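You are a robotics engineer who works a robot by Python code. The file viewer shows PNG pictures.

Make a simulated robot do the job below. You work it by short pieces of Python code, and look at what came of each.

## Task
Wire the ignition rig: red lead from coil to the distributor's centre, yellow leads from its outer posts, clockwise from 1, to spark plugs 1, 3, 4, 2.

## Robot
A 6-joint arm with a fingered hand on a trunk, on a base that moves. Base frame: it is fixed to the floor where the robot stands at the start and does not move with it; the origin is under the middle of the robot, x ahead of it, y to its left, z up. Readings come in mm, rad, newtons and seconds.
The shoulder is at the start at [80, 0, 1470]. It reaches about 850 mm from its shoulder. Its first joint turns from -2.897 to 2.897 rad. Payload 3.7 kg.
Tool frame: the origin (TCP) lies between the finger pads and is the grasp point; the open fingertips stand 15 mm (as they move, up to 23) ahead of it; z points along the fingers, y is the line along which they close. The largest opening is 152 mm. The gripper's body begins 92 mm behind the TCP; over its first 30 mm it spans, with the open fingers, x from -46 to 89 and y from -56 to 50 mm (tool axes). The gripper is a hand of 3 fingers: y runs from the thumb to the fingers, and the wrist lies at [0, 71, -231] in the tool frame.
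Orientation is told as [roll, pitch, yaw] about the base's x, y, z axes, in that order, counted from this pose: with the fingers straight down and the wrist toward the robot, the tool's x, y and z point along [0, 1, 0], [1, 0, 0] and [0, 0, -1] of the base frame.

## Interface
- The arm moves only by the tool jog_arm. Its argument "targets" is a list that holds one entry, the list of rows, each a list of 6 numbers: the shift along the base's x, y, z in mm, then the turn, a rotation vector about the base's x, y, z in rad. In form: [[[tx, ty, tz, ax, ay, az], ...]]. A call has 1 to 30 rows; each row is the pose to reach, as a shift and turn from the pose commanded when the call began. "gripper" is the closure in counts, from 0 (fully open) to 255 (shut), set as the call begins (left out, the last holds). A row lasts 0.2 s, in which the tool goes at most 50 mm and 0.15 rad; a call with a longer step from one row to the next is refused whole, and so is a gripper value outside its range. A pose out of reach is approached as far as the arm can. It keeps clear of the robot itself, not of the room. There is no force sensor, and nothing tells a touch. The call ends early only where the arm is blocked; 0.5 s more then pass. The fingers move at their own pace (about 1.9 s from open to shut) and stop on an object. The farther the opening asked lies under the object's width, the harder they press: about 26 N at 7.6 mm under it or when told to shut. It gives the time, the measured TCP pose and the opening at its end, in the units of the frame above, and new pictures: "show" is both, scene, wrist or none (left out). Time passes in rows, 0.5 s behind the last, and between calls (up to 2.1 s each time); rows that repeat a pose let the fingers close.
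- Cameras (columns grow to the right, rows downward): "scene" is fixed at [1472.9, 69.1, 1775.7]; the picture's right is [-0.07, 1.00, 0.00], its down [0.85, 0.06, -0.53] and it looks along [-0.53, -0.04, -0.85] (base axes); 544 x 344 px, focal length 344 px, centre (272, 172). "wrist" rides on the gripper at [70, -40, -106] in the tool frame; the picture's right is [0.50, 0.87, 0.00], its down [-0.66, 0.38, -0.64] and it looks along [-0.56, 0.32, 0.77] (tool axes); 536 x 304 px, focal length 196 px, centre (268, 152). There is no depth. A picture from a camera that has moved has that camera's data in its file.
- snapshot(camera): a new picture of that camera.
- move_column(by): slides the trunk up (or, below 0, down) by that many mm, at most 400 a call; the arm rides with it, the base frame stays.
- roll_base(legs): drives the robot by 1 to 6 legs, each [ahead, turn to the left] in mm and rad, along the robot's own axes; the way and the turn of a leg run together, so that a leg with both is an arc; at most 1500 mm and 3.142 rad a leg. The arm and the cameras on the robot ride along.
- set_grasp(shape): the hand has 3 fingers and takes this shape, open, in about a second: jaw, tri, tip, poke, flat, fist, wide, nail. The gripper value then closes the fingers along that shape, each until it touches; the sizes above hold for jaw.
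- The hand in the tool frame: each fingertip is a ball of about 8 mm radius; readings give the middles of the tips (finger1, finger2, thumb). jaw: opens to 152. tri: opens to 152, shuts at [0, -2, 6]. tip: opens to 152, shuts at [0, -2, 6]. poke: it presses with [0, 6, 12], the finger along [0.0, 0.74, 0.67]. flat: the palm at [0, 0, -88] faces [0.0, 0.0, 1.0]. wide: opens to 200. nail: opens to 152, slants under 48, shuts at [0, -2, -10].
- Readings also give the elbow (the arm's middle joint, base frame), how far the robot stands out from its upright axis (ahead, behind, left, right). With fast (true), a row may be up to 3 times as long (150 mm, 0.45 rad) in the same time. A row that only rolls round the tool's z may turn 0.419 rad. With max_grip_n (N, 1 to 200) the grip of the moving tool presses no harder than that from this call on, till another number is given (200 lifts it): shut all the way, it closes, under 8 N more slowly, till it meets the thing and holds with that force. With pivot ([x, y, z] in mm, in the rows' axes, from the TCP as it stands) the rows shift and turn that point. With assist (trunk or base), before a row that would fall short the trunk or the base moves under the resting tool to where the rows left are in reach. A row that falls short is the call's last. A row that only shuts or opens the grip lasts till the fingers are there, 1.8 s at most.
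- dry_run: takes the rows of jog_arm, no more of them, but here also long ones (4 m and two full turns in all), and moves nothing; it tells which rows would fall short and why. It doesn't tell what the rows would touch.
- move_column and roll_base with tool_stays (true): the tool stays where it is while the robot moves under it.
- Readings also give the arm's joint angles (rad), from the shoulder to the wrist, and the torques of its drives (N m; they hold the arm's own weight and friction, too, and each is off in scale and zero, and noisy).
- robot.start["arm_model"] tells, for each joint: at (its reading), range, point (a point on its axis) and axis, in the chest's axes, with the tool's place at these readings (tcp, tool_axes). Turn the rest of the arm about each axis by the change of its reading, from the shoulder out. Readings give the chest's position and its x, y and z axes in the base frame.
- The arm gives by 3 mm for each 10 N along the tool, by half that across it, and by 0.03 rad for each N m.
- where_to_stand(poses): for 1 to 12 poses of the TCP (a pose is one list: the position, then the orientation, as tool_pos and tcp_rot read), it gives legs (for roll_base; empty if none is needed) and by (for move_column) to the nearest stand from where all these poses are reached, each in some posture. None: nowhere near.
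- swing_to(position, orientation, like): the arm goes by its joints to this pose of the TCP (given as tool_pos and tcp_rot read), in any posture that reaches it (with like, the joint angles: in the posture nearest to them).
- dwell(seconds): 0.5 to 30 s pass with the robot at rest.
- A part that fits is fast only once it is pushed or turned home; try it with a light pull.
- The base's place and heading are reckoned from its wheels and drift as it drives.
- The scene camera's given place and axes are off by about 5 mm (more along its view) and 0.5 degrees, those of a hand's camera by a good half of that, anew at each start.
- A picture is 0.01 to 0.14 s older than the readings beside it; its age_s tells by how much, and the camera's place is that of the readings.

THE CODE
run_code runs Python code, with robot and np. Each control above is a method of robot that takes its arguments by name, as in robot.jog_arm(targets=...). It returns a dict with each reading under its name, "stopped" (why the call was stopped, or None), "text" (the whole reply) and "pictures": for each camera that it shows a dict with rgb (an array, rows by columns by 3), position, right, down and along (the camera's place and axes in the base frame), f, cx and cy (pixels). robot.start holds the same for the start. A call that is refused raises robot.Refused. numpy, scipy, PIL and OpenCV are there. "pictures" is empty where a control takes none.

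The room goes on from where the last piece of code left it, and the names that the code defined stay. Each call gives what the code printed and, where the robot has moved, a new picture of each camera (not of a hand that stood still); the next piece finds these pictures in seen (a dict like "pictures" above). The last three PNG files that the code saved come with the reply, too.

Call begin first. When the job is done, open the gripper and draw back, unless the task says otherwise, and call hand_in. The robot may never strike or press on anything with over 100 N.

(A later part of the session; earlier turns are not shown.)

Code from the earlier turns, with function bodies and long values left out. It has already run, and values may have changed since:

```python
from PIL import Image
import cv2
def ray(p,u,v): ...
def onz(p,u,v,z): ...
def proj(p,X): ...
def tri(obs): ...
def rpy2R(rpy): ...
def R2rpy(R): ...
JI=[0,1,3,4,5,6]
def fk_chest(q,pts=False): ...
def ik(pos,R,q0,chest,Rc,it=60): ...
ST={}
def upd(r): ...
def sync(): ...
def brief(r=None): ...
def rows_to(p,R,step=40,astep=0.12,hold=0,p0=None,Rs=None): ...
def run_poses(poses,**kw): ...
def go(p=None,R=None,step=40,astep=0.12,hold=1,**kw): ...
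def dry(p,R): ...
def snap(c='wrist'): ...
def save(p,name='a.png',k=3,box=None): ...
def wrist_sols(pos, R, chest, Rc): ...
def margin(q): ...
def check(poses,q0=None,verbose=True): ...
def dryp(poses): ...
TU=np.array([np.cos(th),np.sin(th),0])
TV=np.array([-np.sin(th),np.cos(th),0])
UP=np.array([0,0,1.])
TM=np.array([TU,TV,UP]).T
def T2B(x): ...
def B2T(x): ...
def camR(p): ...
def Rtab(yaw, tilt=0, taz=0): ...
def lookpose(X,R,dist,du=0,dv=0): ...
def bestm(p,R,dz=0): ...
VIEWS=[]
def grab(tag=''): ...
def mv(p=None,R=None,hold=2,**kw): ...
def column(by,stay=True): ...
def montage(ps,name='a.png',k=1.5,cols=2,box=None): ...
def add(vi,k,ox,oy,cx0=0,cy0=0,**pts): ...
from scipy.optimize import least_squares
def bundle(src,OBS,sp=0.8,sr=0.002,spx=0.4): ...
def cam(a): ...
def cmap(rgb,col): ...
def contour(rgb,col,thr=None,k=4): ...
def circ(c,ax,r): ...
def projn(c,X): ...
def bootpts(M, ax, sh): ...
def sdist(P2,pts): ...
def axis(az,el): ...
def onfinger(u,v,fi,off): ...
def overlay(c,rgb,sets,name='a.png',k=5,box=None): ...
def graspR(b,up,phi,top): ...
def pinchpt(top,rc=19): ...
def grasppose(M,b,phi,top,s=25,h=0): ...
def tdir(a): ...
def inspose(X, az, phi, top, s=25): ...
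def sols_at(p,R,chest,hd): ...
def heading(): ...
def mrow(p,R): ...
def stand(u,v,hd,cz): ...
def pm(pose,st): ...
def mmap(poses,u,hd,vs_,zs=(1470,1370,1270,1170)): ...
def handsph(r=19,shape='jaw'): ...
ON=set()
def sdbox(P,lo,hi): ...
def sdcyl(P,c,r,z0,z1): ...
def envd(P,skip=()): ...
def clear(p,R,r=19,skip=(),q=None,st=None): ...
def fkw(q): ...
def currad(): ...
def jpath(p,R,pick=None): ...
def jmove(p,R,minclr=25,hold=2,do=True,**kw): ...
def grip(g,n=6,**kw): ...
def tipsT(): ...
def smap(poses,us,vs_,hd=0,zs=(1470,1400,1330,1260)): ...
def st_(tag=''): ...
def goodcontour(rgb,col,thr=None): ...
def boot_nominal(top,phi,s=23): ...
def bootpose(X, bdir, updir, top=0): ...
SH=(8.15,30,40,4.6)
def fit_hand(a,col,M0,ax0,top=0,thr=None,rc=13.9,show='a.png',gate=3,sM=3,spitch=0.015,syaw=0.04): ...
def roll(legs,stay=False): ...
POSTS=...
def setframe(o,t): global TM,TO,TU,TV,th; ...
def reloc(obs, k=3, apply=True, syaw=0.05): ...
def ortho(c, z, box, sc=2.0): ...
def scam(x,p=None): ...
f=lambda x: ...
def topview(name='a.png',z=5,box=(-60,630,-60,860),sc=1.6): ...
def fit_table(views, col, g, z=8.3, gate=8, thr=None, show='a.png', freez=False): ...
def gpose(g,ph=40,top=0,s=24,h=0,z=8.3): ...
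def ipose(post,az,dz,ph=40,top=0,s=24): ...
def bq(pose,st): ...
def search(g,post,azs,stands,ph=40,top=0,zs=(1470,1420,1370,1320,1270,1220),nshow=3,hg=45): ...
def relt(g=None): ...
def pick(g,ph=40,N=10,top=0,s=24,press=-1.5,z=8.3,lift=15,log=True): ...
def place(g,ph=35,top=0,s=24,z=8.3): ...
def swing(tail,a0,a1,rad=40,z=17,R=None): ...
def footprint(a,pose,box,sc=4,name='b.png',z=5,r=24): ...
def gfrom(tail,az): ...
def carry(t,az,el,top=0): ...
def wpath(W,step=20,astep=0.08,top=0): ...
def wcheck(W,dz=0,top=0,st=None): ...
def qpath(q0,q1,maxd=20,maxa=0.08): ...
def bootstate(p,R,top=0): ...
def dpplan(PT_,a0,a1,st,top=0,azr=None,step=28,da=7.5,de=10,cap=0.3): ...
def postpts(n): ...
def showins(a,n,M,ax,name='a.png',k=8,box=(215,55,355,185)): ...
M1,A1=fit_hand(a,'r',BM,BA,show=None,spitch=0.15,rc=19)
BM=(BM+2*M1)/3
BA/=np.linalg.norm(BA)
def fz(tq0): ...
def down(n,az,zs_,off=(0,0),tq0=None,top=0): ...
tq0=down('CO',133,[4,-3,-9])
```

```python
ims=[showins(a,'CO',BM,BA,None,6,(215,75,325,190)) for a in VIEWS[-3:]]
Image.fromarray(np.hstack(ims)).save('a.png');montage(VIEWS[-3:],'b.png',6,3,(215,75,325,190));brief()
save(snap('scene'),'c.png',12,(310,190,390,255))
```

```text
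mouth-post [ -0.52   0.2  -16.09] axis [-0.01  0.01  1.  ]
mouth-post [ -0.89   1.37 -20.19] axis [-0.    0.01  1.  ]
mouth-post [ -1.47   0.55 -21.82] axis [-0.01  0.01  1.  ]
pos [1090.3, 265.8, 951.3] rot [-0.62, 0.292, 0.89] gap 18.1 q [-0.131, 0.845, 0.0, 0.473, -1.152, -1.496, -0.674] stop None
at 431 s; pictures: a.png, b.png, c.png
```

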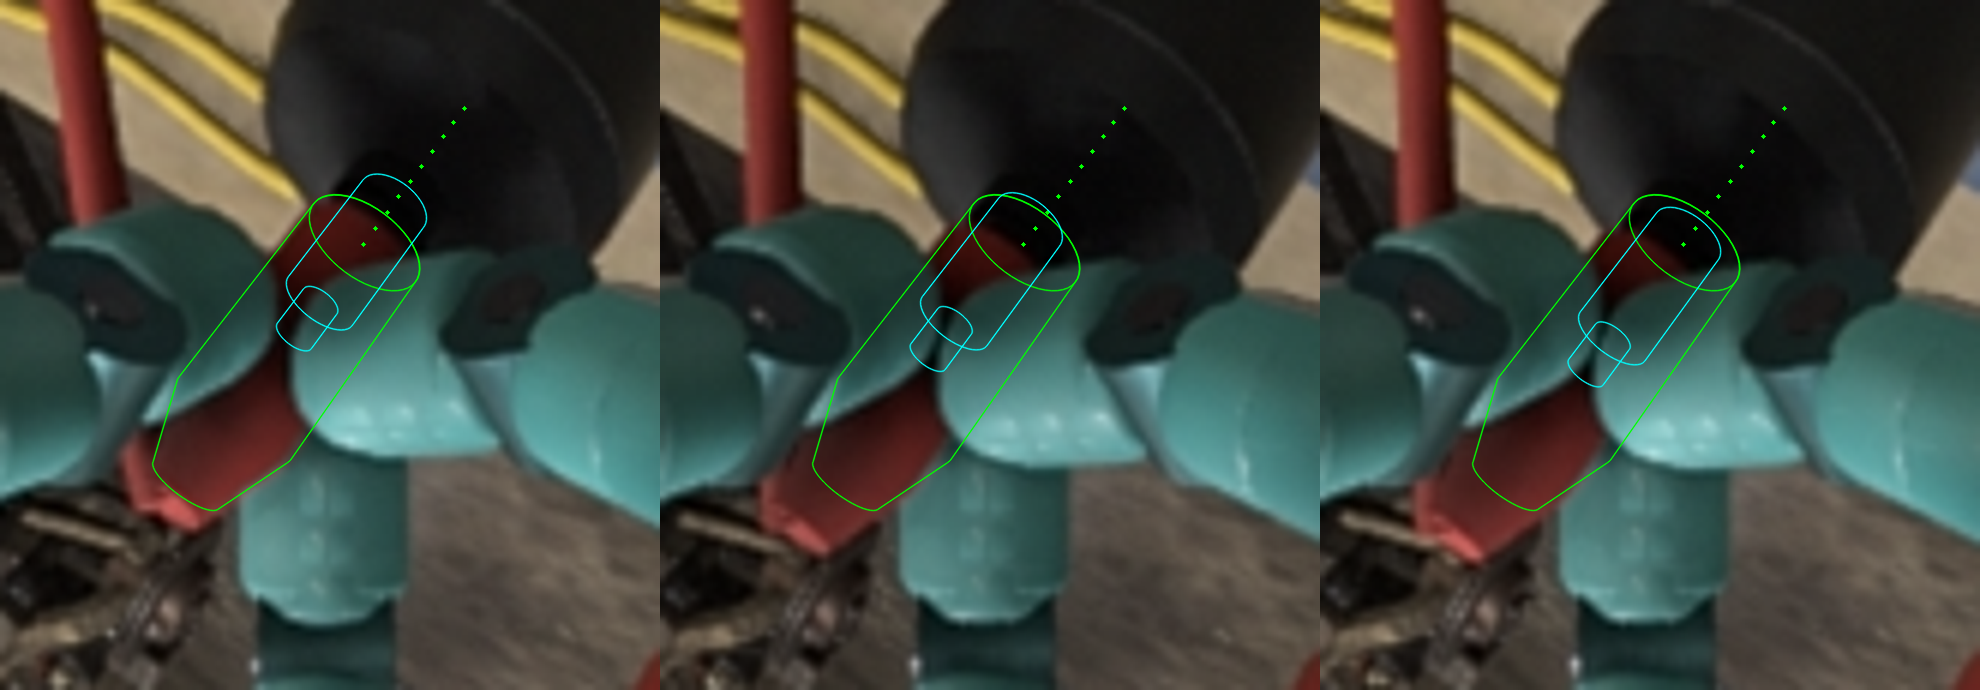

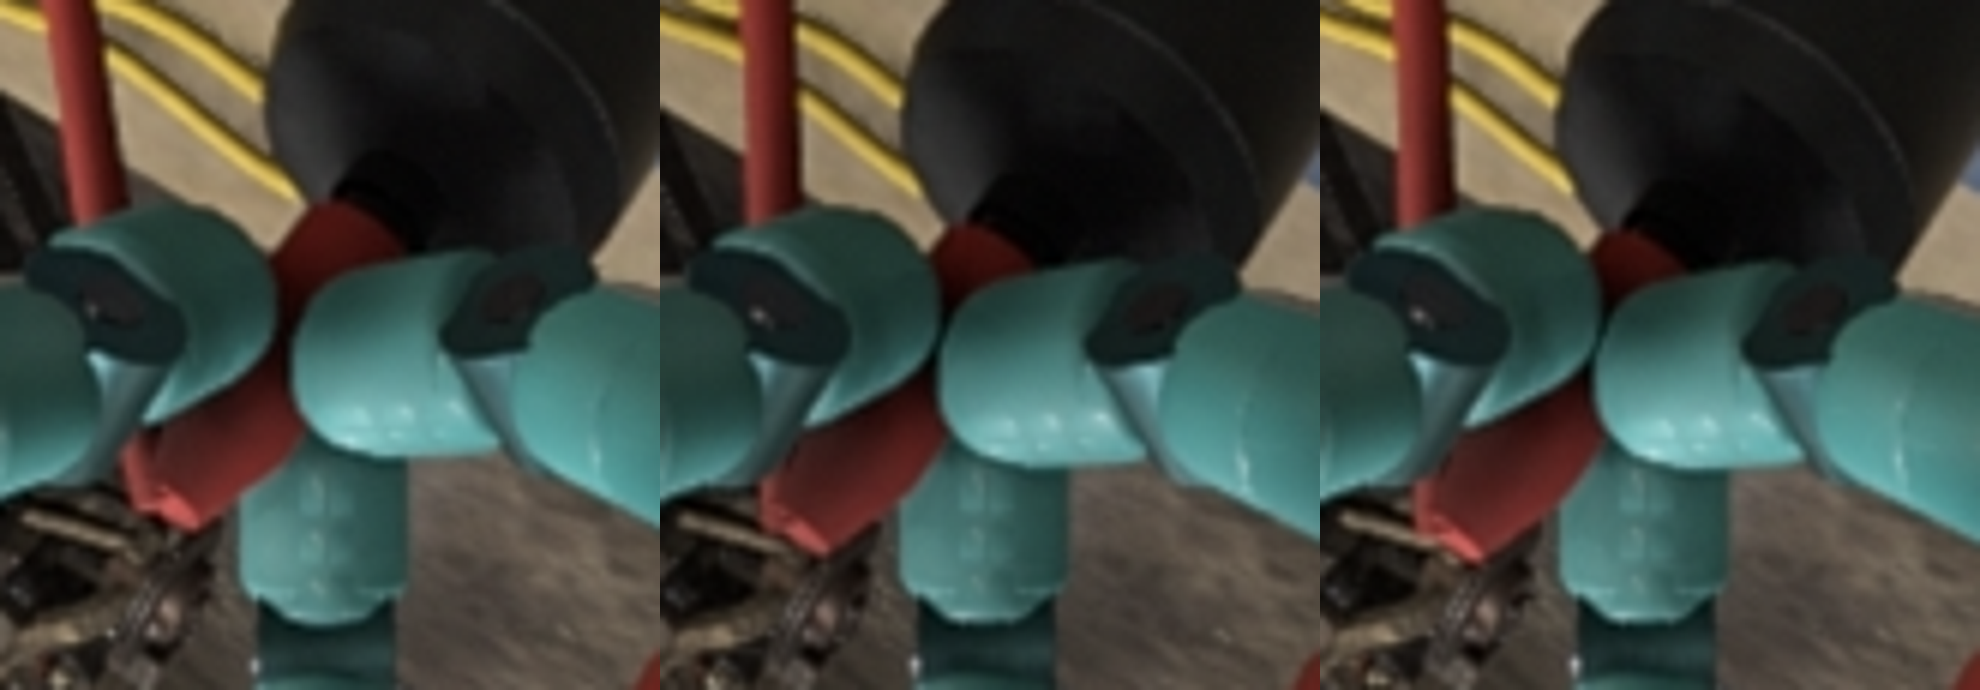

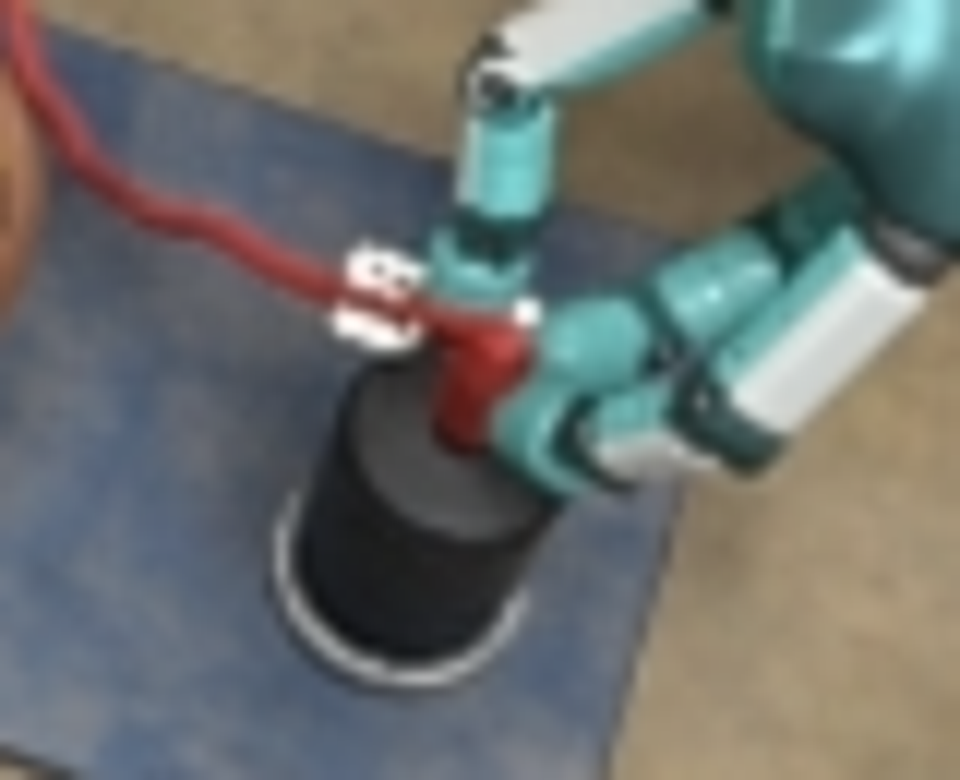

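```python
mv(*carry(np.array(POSTS['CO'])+[1,0,-21],133,90),step=3,hold=1)
grip(195,6);a1=grab()
mv(ST['cp']+tdir(np.radians(133))*12+UP*4,None,step=5,hold=0,gripper=170)
mv(ST['cp']+tdir(np.radians(133))*25+UP*15,None,step=8,hold=2,gripper=130);a2=grab()
def fit_post(views,n,col,d0=15,show='a.png',thr=None,gate=5):
    cs=[cam(a) for a in views];x=np.array([0,0,-d0,0,0.]);P=[goodcontour(c['rgb'],col,thr or (0.2 if col=='r' else 0.33)) for c in cs]
    def un(x):
        ax=UP+TU*x[3]/40+TV*x[4]/40;return T2B(np.array(POSTS[n])+x[:3]),ax/np.linalg.norm(ax)
    for gt in (gate,3,2,1.5):
        M,ax=un(x);sel=[]
        for c,pts in zip(cs,P):
            d=sdist(projn(c,bootpts(M,ax,SH)),pts);t=projn(c,[M+ax*20,M+ax*34]);e=(t[1]-t[0])/np.linalg.norm(t[1]-t[0])
            sel.append(pts[(abs(d)<gt)&((pts-t[1])@e<0)])
        f=lambda x:np.r_[np.concatenate([sdist(projn(c,bootpts(*un(x),SH)),p) for c,p in zip(cs,sel)]),x[:2]*1.5,x[3:]*0.5]
        r=least_squares(f,x,loss='soft_l1',f_scale=0.5);x=r.x
    M,ax=un(x);print(n,'mouth-post',x[:3],'tilt deg',np.degrees(x[3:]/40),'n',[len(p) for p in sel],'rms %.2f'%r.fun[:-4].std())
    if show:
        ims=[]
        for c,p in zip(cs,sel):
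            b=projn(c,M+ax*12)[0].astype(int);box=(b[0]-50,b[1]-50,b[0]+50,b[1]+50)
            ims+=[overlay(c,c['rgb'],[(bootpts(M,ax,SH),(0,255,0),True)]+[(p,(0,255,255),True) for p in postpts(n)],None,7,box),overlay(c,(255*(c['rgb']/255.)**0.6).astype(np.uint8),[],None,7,box)]
        Image.fromarray(np.vstack([np.hstack(ims[i:i+2]) for i in range(0,len(ims),2)])).save(show)
    return x
fit_post([a1,a2],'CO','r')
```

```text
CO mouth-post [  0.94  -0.09 -18.17] tilt deg [ 3.97 -1.54] n [109, 88] rms 0.53
at 438 s; pictures: scene, wrist, a.png
```

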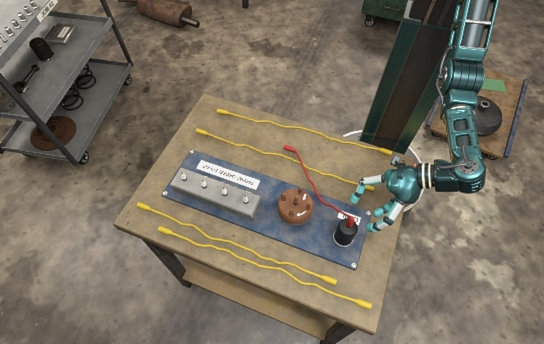

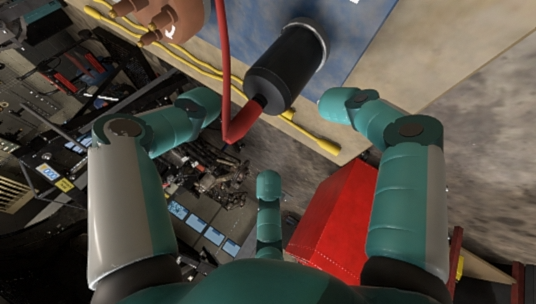

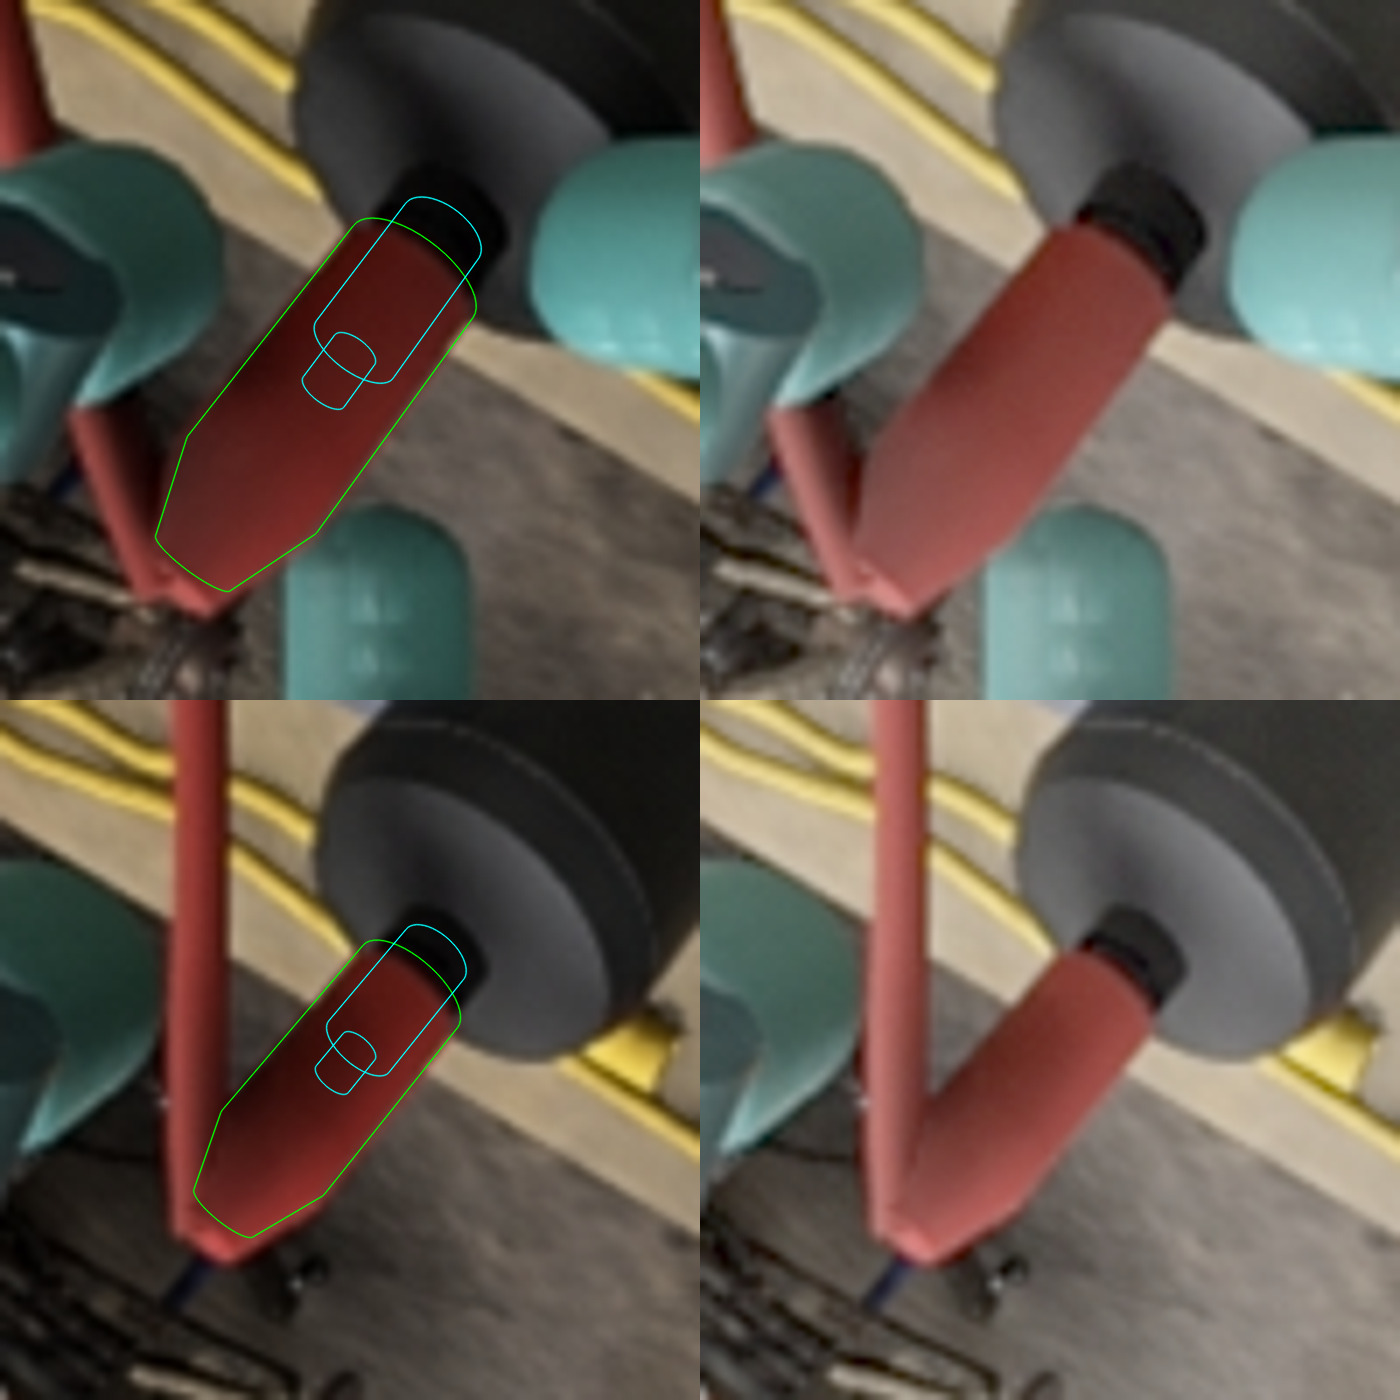

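```python
def edgepts(rgb,col,k=4):
    f=rgb.astype(np.float32);r,g,b=f[...,0],f[...,1],f[...,2]
    c=(r-g*1.1) if col=='r' else (np.minimum(r,g*1.15)-b*1.35)
    K=np.ones((5,5),np.uint8);hi=cv2.dilate(c,K);lo=cv2.erode(c,K)
    near=cv2.dilate((cmap(rgb,col)>(0.27 if col=='r' else 0.42)).astype(np.uint8),K)
    inside=cv2.erode((cmap(rgb,col)>(0.2 if col=='r' else 0.33)).astype(np.uint8),K)
    n=(c-lo)/(hi-lo+1e-3);n[near==0]=0;n[inside==1]=1
    cb=cv2.resize(n,None,fx=k,fy=k,interpolation=cv2.INTER_LINEAR)
    cs,_=cv2.findContours((cb>0.5).astype(np.uint8),cv2.RETR_LIST,cv2.CHAIN_APPROX_NONE)
    cs=[x[:,0,:][::3] for x in cs if len(x)>60]
    return (np.vstack(cs)+0.5)/k if cs else np.zeros((0,2))
def contour(rgb,col,thr=None,k=4): return edgepts(rgb,col,k)
fit_post([a1,a2],'CO','r',show='b.png')
mv(ST['cp']+tdir(np.radians(133))*15+UP*60,None,step=15,hold=0)
for yaw in (1.6,2.0,2.4,2.8):
    for tl in (0,0.15):
        print(yaw,tl,[(round(bq((T2B([373,643,145]),Rtab(yaw,tl,0)),(ST['chest']+[0,0,dz],heading()))[0],2),round(bq((T2B([373,643,200]),Rtab(yaw,tl,0)),(ST['chest']+[0,0,dz],heading()))[0],2)) for dz in (0,-40,-80,-120)])
```

```text
CO mouth-post [  2.75  -0.42 -17.62] tilt deg [ 1.06 -1.55] n [107, 91] rms 0.42
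1.6 0 [(-1, -1), (-1, -1), (-1, np.float64(0.37)), (np.float64(0.35), np.float64(0.28))]
1.6 0.15 [(np.float64(0.43), np.float64(0.47)), (np.float64(0.51), np.float64(0.37)), (np.float64(0.4), np.float64(0.28)), (np.float64(0.31), np.float64(0.21))]
2.0 0 [(-1, np.float64(0.64)), (np.float64(0.58), np.float64(0.53)), (np.float64(0.56), np.float64(0.44)), (np.float64(0.47), np.float64(0.36))]
2.0 0.15 [(np.float64(0.78), np.float64(0.62)), (np.float64(0.66), np.float64(0.53)), (np.float64(0.56), np.float64(0.44)), (np.float64(0.47), np.float64(0.36))]
2.4 0 [(np.float64(0.63), np.float64(0.54)), (np.float64(0.56), np.float64(0.49)), (np.float64(0.51), np.float64(0.45)), (np.float64(0.46), np.float64(0.41))]
2.4 0.15 [(np.float64(0.64), np.float64(0.56)), (np.float64(0.58), np.float64(0.51)), (np.float64(0.52), np.float64(0.46)), (np.float64(0.48), np.float64(0.43))]
2.8 0 [(np.float64(0.12), np.float64(0.09)), (np.float64(0.09), np.float64(0.07)), (np.float64(0.07), np.float64(0.05)), (np.float64(0.06), np.float64(0.04))]
2.8 0.15 [(np.float64(0.12), np.float64(0.09)), (np.float64(0.1), np.float64(0.08)), (np.float64(0.08), np.float64(0.06)), (np.float64(0.07), np.float64(0.05))]
at 439 s; pictures: scene, wrist, b.png
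```

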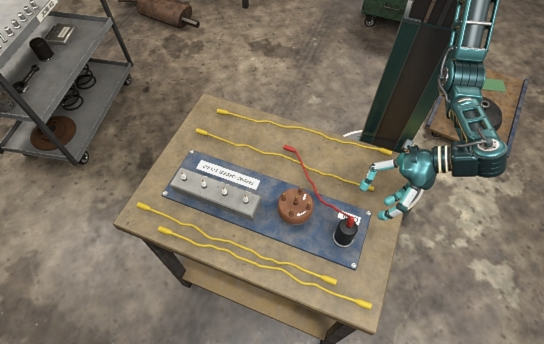

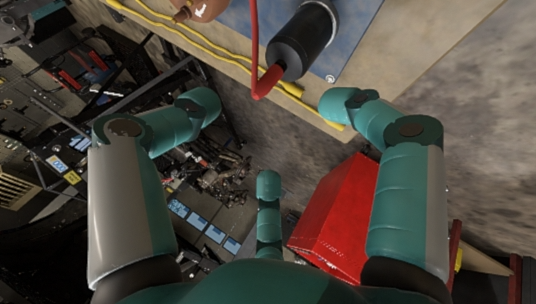

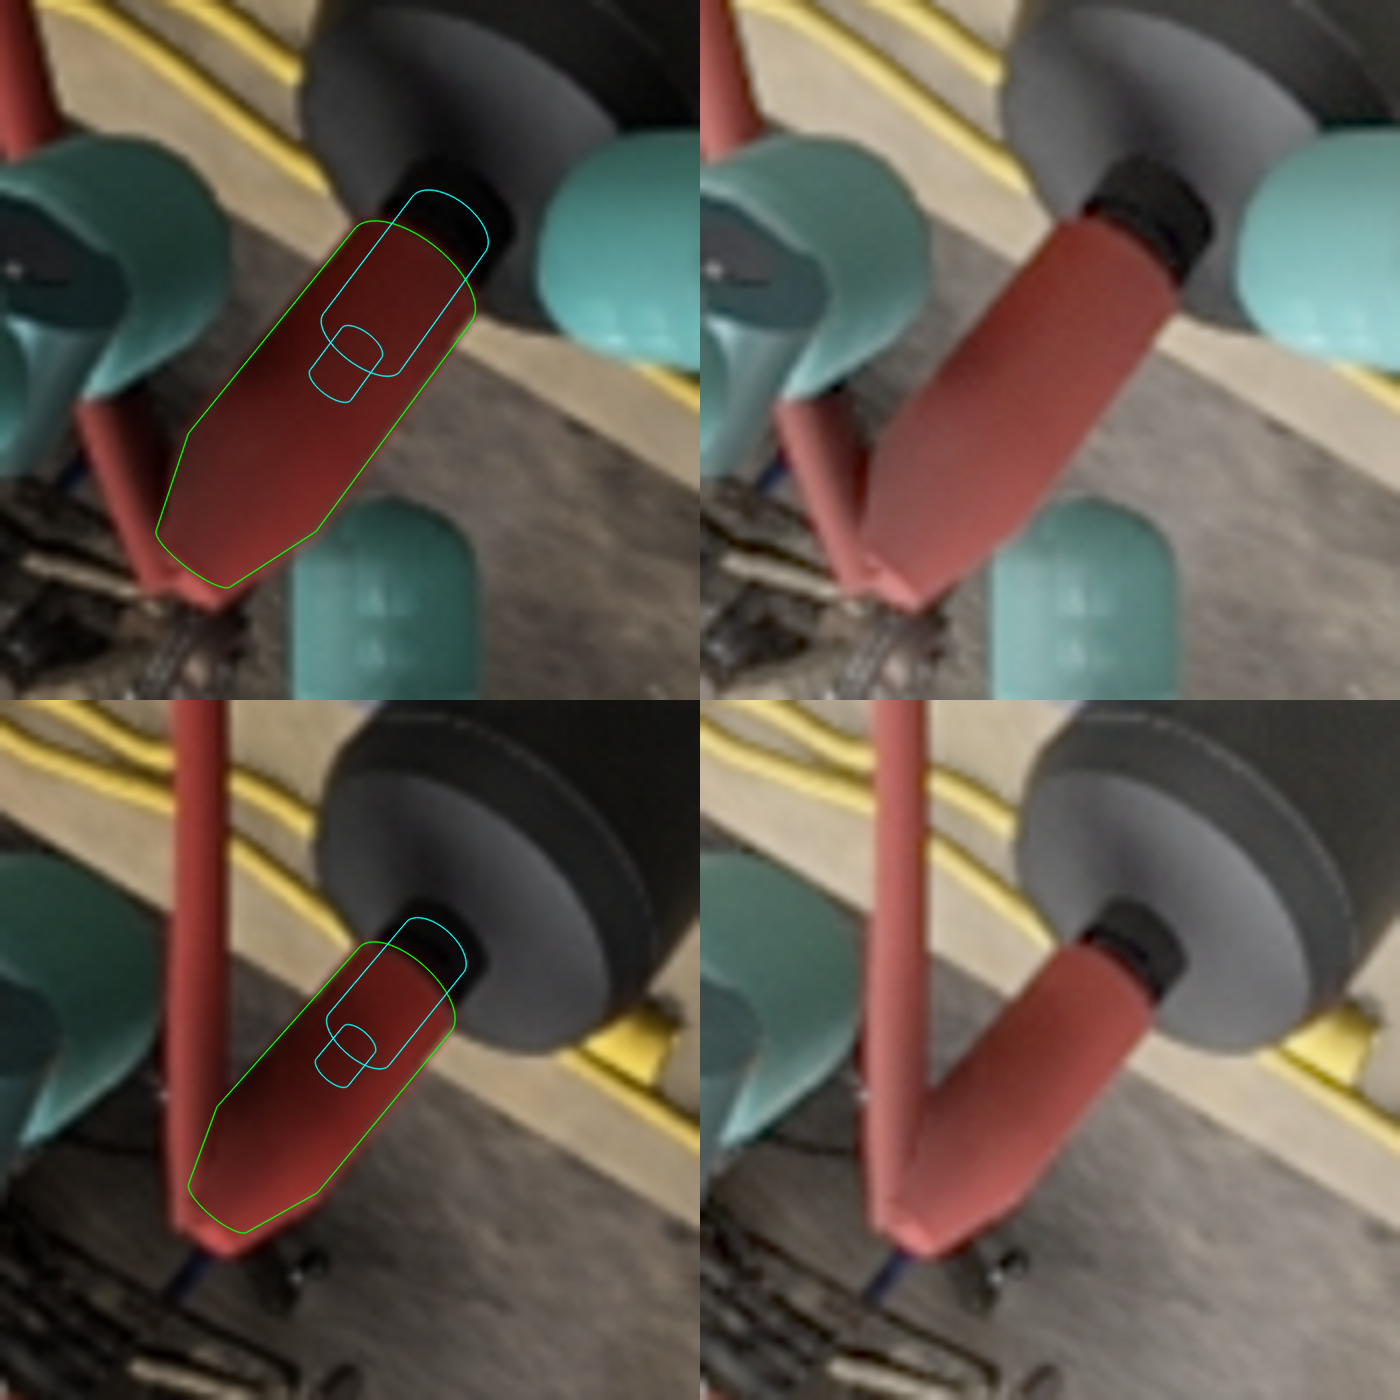

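```python
def contour(rgb,col,thr=None,k=4):
    c=cmap(rgb,col);thr=thr or (0.2 if col=='r' else 0.33)
    cb=cv2.resize(c,None,fx=k,fy=k,interpolation=cv2.INTER_LINEAR)
    cs,_=cv2.findContours((cb>thr).astype(np.uint8),cv2.RETR_LIST,cv2.CHAIN_APPROX_NONE)
    cs=[x[:,0,:][::3] for x in cs if len(x)>60]
    return (np.vstack(cs)+0.5)/k if cs else np.zeros((0,2))
SH=(8.15,30,41,4.6)
ON.add('CO')
Rp=Rtab(2.094,0,0);pc=np.array(POSTS['CO'])
jmove(T2B(pc+[0,0,105]),Rp,hold=0,minclr=10);column(-35,False)
mv(T2B(pc+[0,0,48]),Rp,hold=3,step=10);a=grab();brief()
fit_post([a],'CO','r',show='b.png')
grip(255,9,max_grip_n=200);a=grab();print(ST['r']['fingertips'])
```

```text
jpath 10 clear (44.1, 'CO', 24) box [338. 643. 200.] [373. 689. 232.] q [ 0.08  0.99  0.    0.85 -0.58 -1.44 -2.18]
pos [1096.7, 252.9, 995.9] rot [-0.001, 0.004, 1.798] gap 74.0 q [0.079, 0.976, 0.0, 0.784, -0.585, -1.367, -2.143] stop None
CO mouth-post [  1.93   0.03 -22.15] tilt deg [ 1.38 -2.42] n [70] rms 0.44
[[6.1, 3.6, 4.7], [-6.3, 3.1, 7.3], [0.2, -5.0, 7.5]]
at 449 s; pictures: scene, wrist, b.png
```

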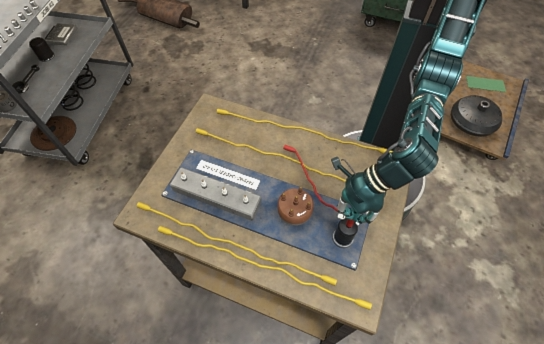

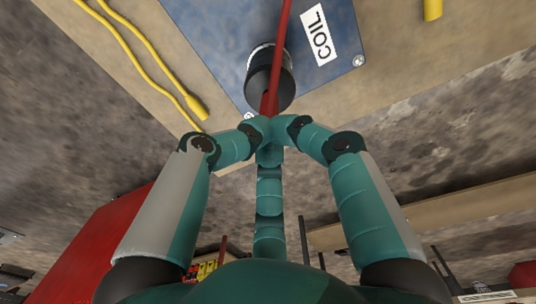

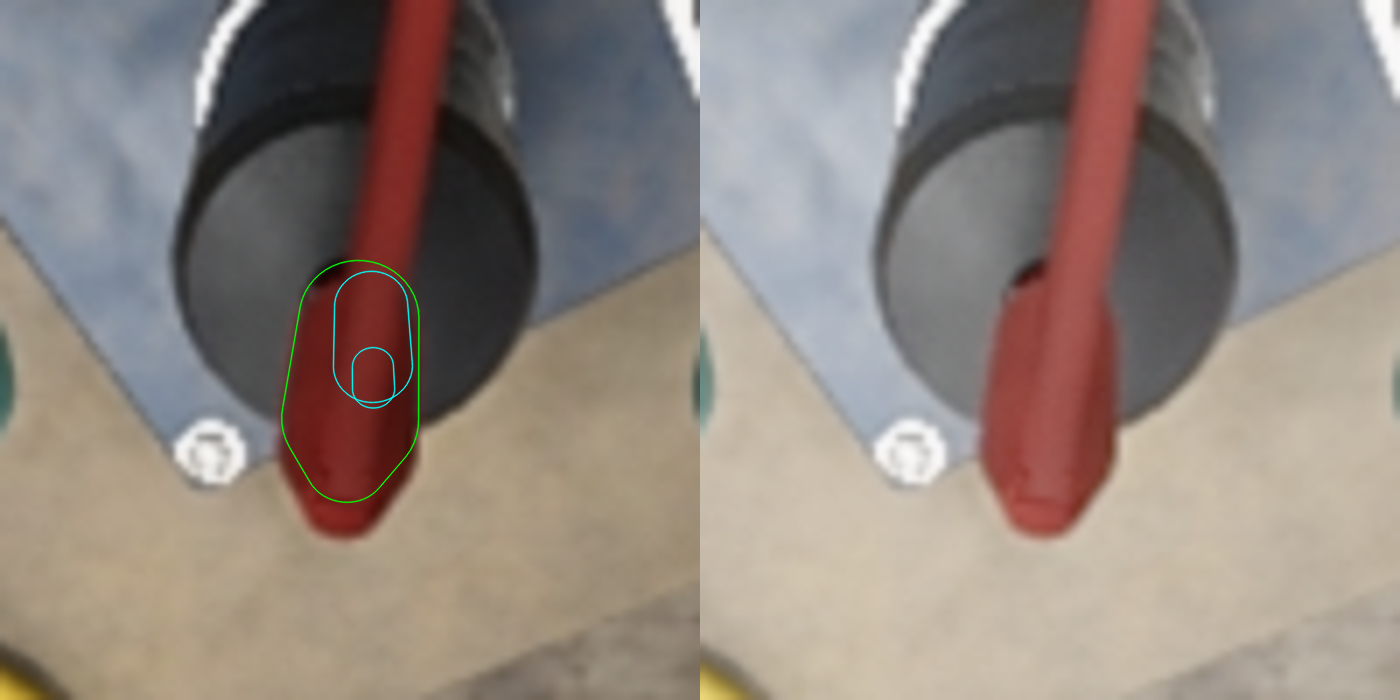

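```python
def press(n,R,zs_,off=(0,0),fmax=45,show=True):
    pc=np.array(POSTS[n]);tq0=None;L=[]
    for z in zs_:
        mv(T2B(pc+[*off,z]),R,step=3,hold=1)
        if tq0 is None:tq0=np.array(ST['r']['joint torques'])
        T=tipsT();F=fz(tq0)
        print('z',z,'err',((ST['p']-ST['cp'])@TM).round(1),'F',F.round(1),'tips mean',(T.mean(0)-pc).round(1),'r',np.hypot(*np.array(ST['r']['fingertips'])[:,:2].T).round(1))
        if show:L.append(grab())
        if F[2]>fmax or ST['r']['stopped']:break
    if show:montage(L,'a.png',4,4,(215,40,325,170))
    return tq0
tq0=press('CO',Rp,[43,39,36,33,30,27,24],off=(1.5,-1),fmax=25)
```

```text
z 43 err [ 1.8 -0.6 -1.6] F [0. 0. 0.] tips mean [ 3.  -1.2 34.9] r [7.1 7.  5. ]
z 39 err [ 1.8 -1.4  1.9] F [-0.4  0.1  2.4] tips mean [ 2.9 -2.3 34.9] r [7.1 5.8 5. ]
z 36 err [ 1.9 -1.   4.6] F [-0.6  0.2  5.9] tips mean [ 2.7 -1.8 34.5] r [7.1 5.7 5. ]
z 33 err [2.  0.9 7.4] F [-0.7  0.7  8.5] tips mean [ 2.9  0.1 34.3] r [7.1 5.7 5. ]
z 30 err [ 1.7  2.  10.2] F [-0.8  1.2 10.5] tips mean [ 2.5  1.2 34.1] r [7.1 5.7 5. ]
z 27 err [2.1 1.1 8.2] F [-2.1  1.2 11. ] tips mean [ 2.9  0.4 29.1] r [7.1 5.7 5. ]
z 24 err [ 2.1  1.1 11.2] F [-1.5  0.5 12.3] tips mean [ 2.9  0.4 29.1] r [7.1 5.7 5. ]
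at 453 s; pictures: scene, wrist, a.png
```

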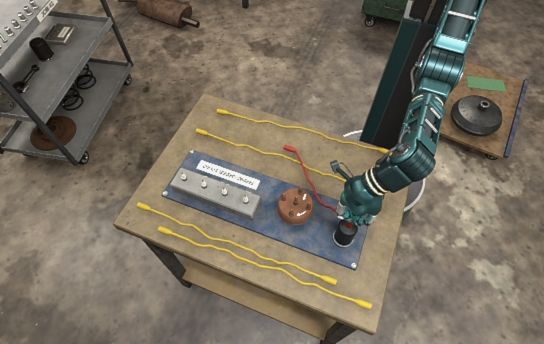

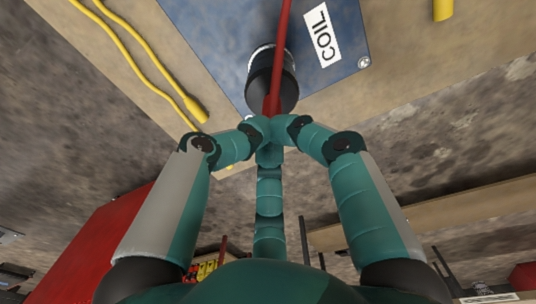

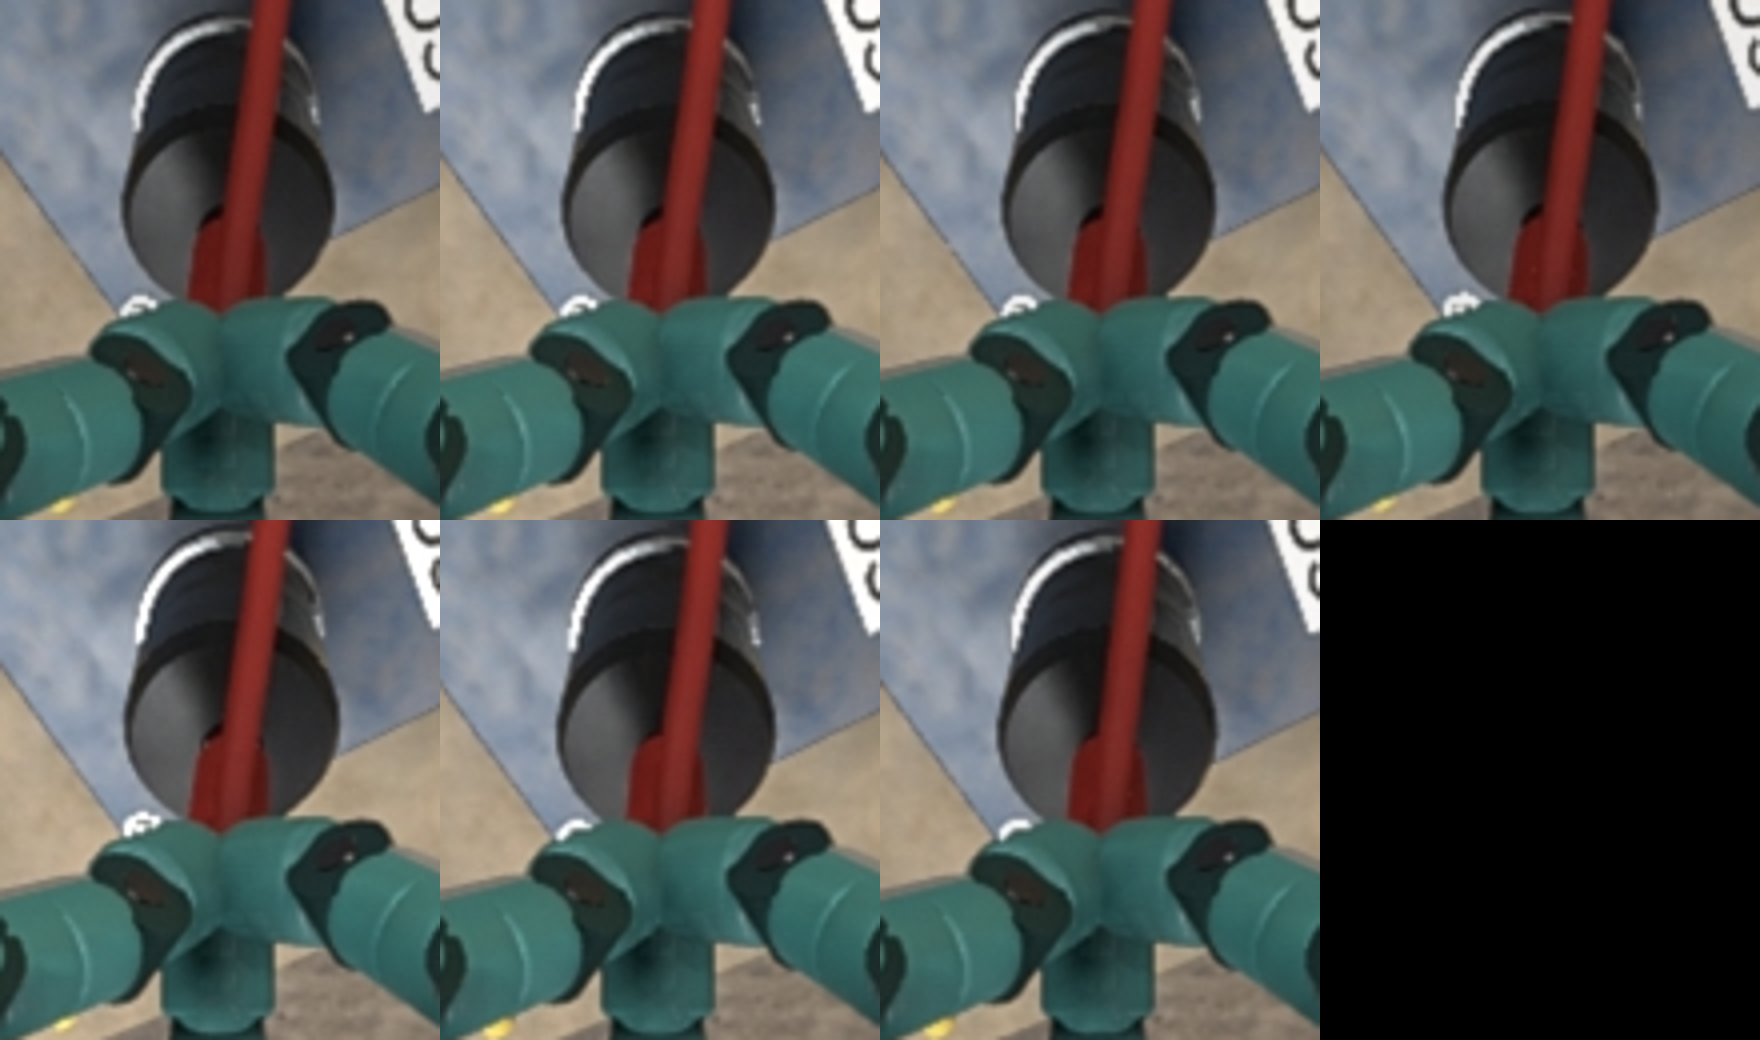

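```python
press('CO',Rp,[24,21],off=(1.5,-1),show=False)
mv(T2B(pc+[1.5,-1,60]),Rp,step=8,hold=0)
grip(110,4)
mv(*ipose('CO',150,45,35),hold=0)
P=ipose('CO',150,2,35);mv(P[0]+tdir(np.radians(150))*22,P[1],hold=2,step=12);a=grab()
fit_post([a],'CO','r',d0=21,show='b.png')
```

```text
z 24 err [ 2.1  1.3 11.2] F [0. 0. 0.] tips mean [ 3.1  0.3 29.1] r [7.1 5.7 5.7]
z 21 err [ 2.4  1.5 13.9] F [-0.5  0.1  2.9] tips mean [ 3.4  0.5 28.8] r [7.1 5.7 5.7]
CO mouth-post [ -0.61   0.91 -21.7 ] tilt deg [0.76 0.6 ] n [88] rms 0.37
at 461 s; pictures: scene, wrist, b.png
```

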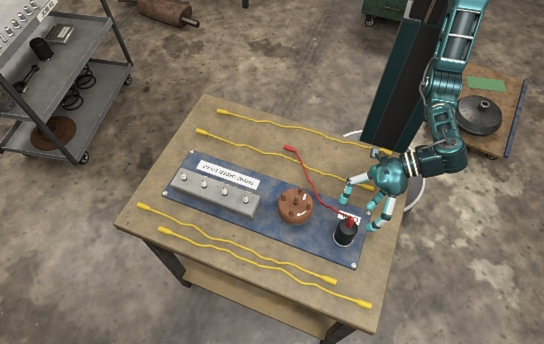

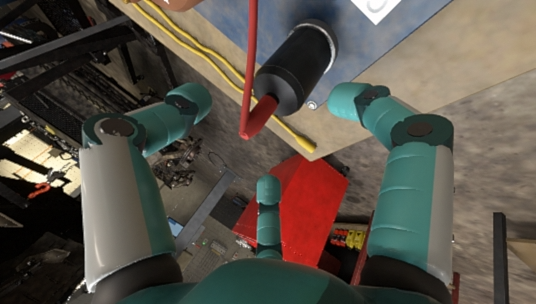

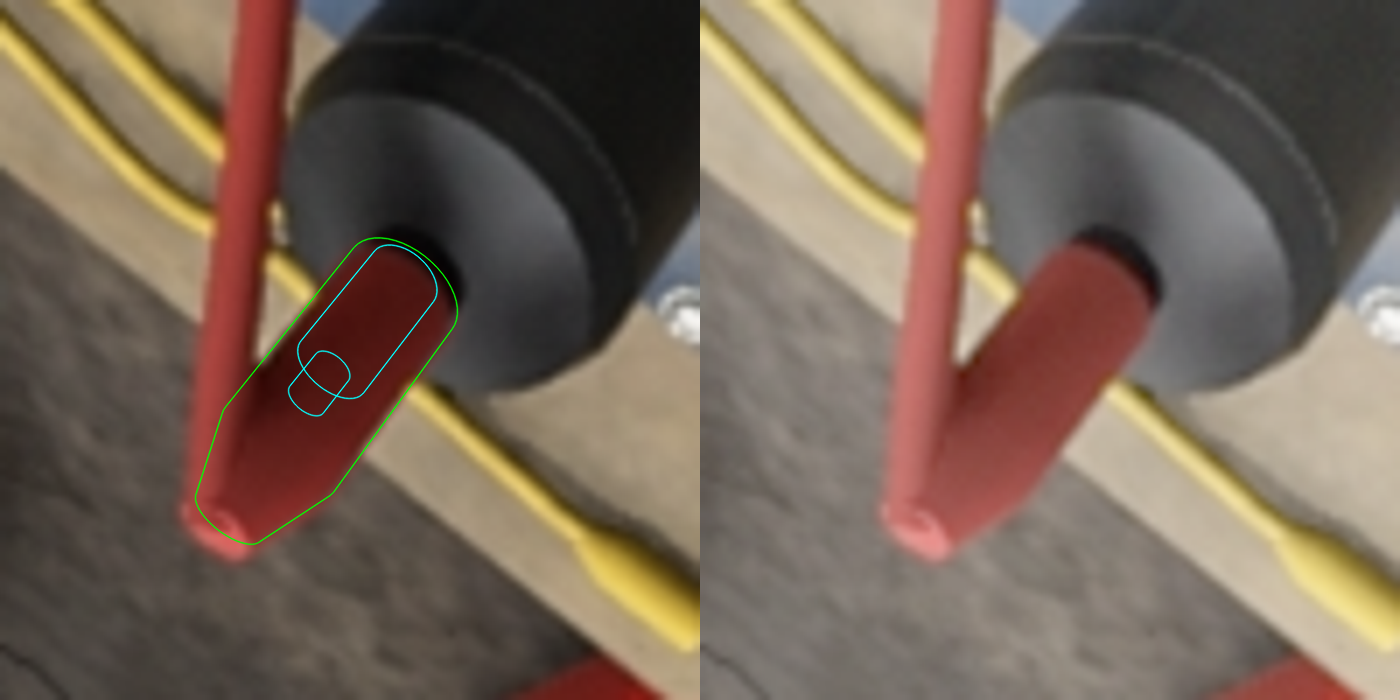

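```python
mv(ST['cp']+tdir(np.radians(150))*20+UP*70,None,step=15,hold=0)
jmove(T2B([180,560,230]),Rp,gripper=0,hold=0)
column(100)
jmove(T2B([110,370,130]),Rtab(1.9,0,0),hold=2);a=grab()
Image.fromarray(ortho(cam(a),6,(20,260,260,560),4)).save('b.png')
```

```text
jpath 7 clear (66.7, 'CO', 12) box [180. 560. 215.] [309. 650. 230.] q [ 0.32  0.53  0.    1.96 -0.49 -1.9  -2.68]
jpath 7 clear (114.0, 'DN', 12) box [110. 370. 130.] [179. 531. 216.] q [ 0.78  0.41  0.    1.34 -0.34 -1.13 -2.61]
at 469 s; pictures: scene, wrist, b.png
```

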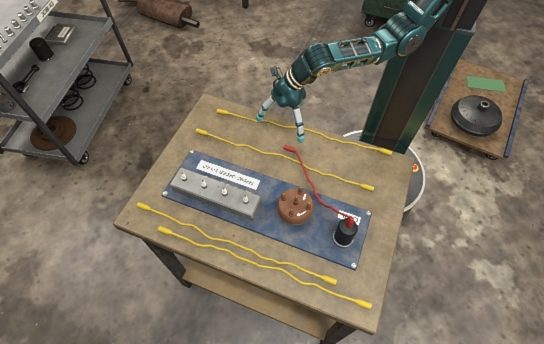

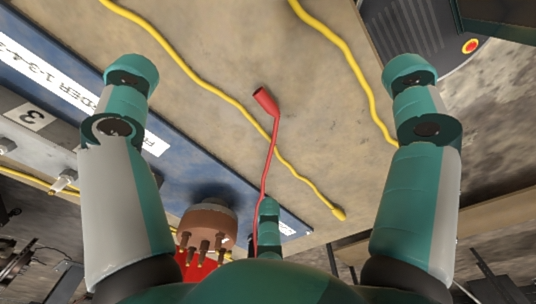

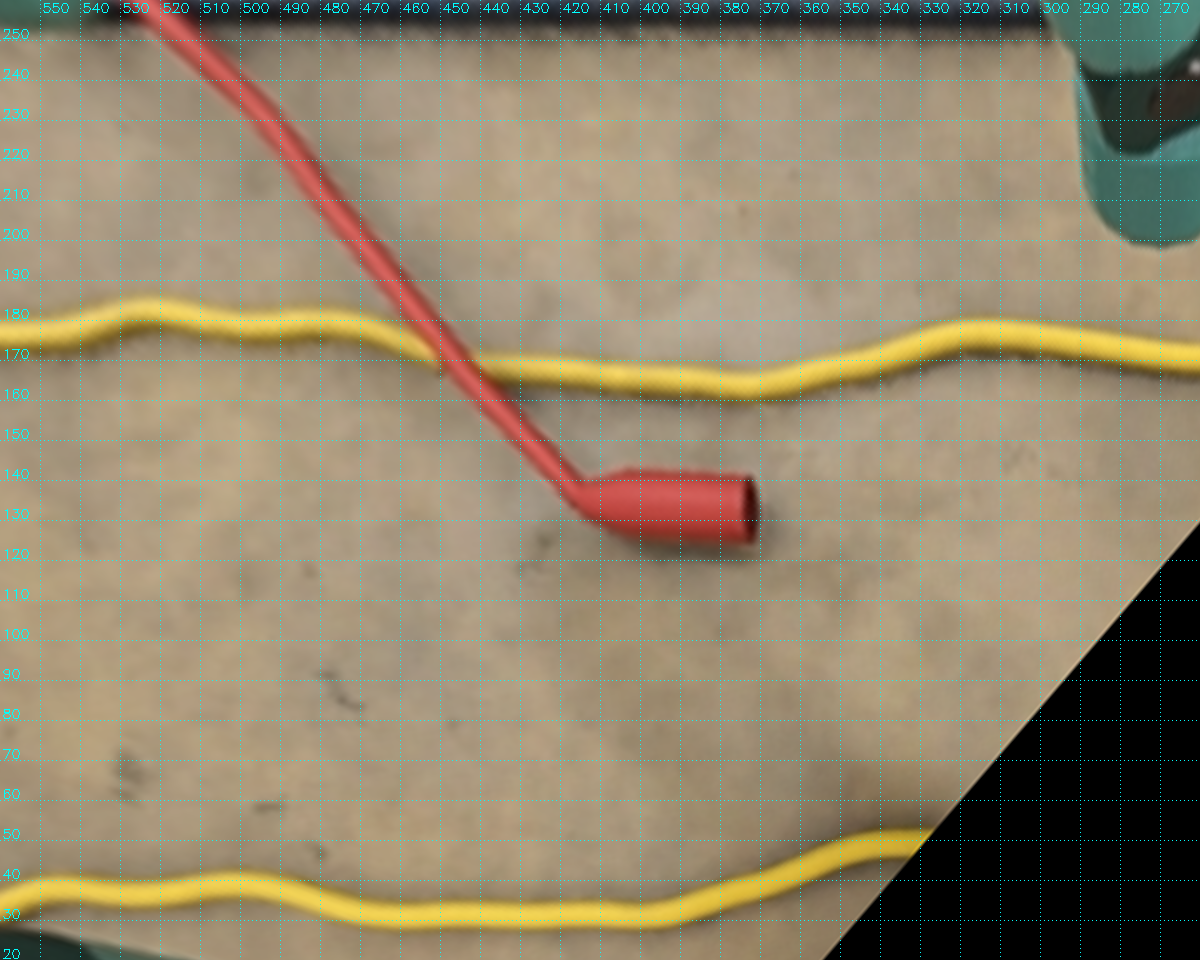

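```python
g=fit_table([a],'r',[133,373,-94],gate=5)
footprint(a,gpose(g,42),(60,260,320,560),5)
BM,BA=boot_nominal(0,np.radians(42),25)
print(ST['chest'])
for dz in (0,-40,-80,-120):
    st=(ST['chest']+[0,0,dz],heading())
    print(dz,'grasp',[round(bq(gpose(g,42,h=h),st)[0],2) for h in (0,45)],[(az,[round(bq(carry([353,489,z],az,90),st)[0],2) for z in (97,150)]) for az in (-120,-130,-140)])
for az in (-120,-130,-140):print(az,clear(*carry([353,489,99],az,90),17,skip=('DC',)),clear(*carry([353,489,99],az,90),26,skip=('DC',)))
```

```text
boot at [131.37 372.24] z 8.3 az -93.6 n [79] rms 0.17
[ 470.6  539.1 1471.2]
0 grasp [np.float64(0.36), np.float64(0.58)] [(-120, [-1, -1]), (-130, [-1, -1]), (-140, [-1, np.float64(0.4)])]
-40 grasp [np.float64(0.56), np.float64(0.75)] [(-120, [-1, -1]), (-130, [-1, -1]), (-140, [-1, np.float64(0.47)])]
-80 grasp [np.float64(0.73), np.float64(0.9)] [(-120, [-1, -1]), (-130, [-1, np.float64(0.57)]), (-140, [np.float64(0.56), np.float64(0.27)])]
-120 grasp [np.float64(0.88), np.float64(0.86)] [(-120, [-1, -1]), (-130, [np.float64(0.52), np.float64(0.39)]), (-140, [np.float64(0.33), np.float64(0.12)])]
-120 (2.2, 'DR', 1) (2.2, 'DR', 1)
-130 (7.3, 'DR', 1) (8.2, 'DR', 1)
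-140 (7.5, 'DN', 1) (8.4, 'DN', 1)
at 469 s; pictures: a.png, b.png
```

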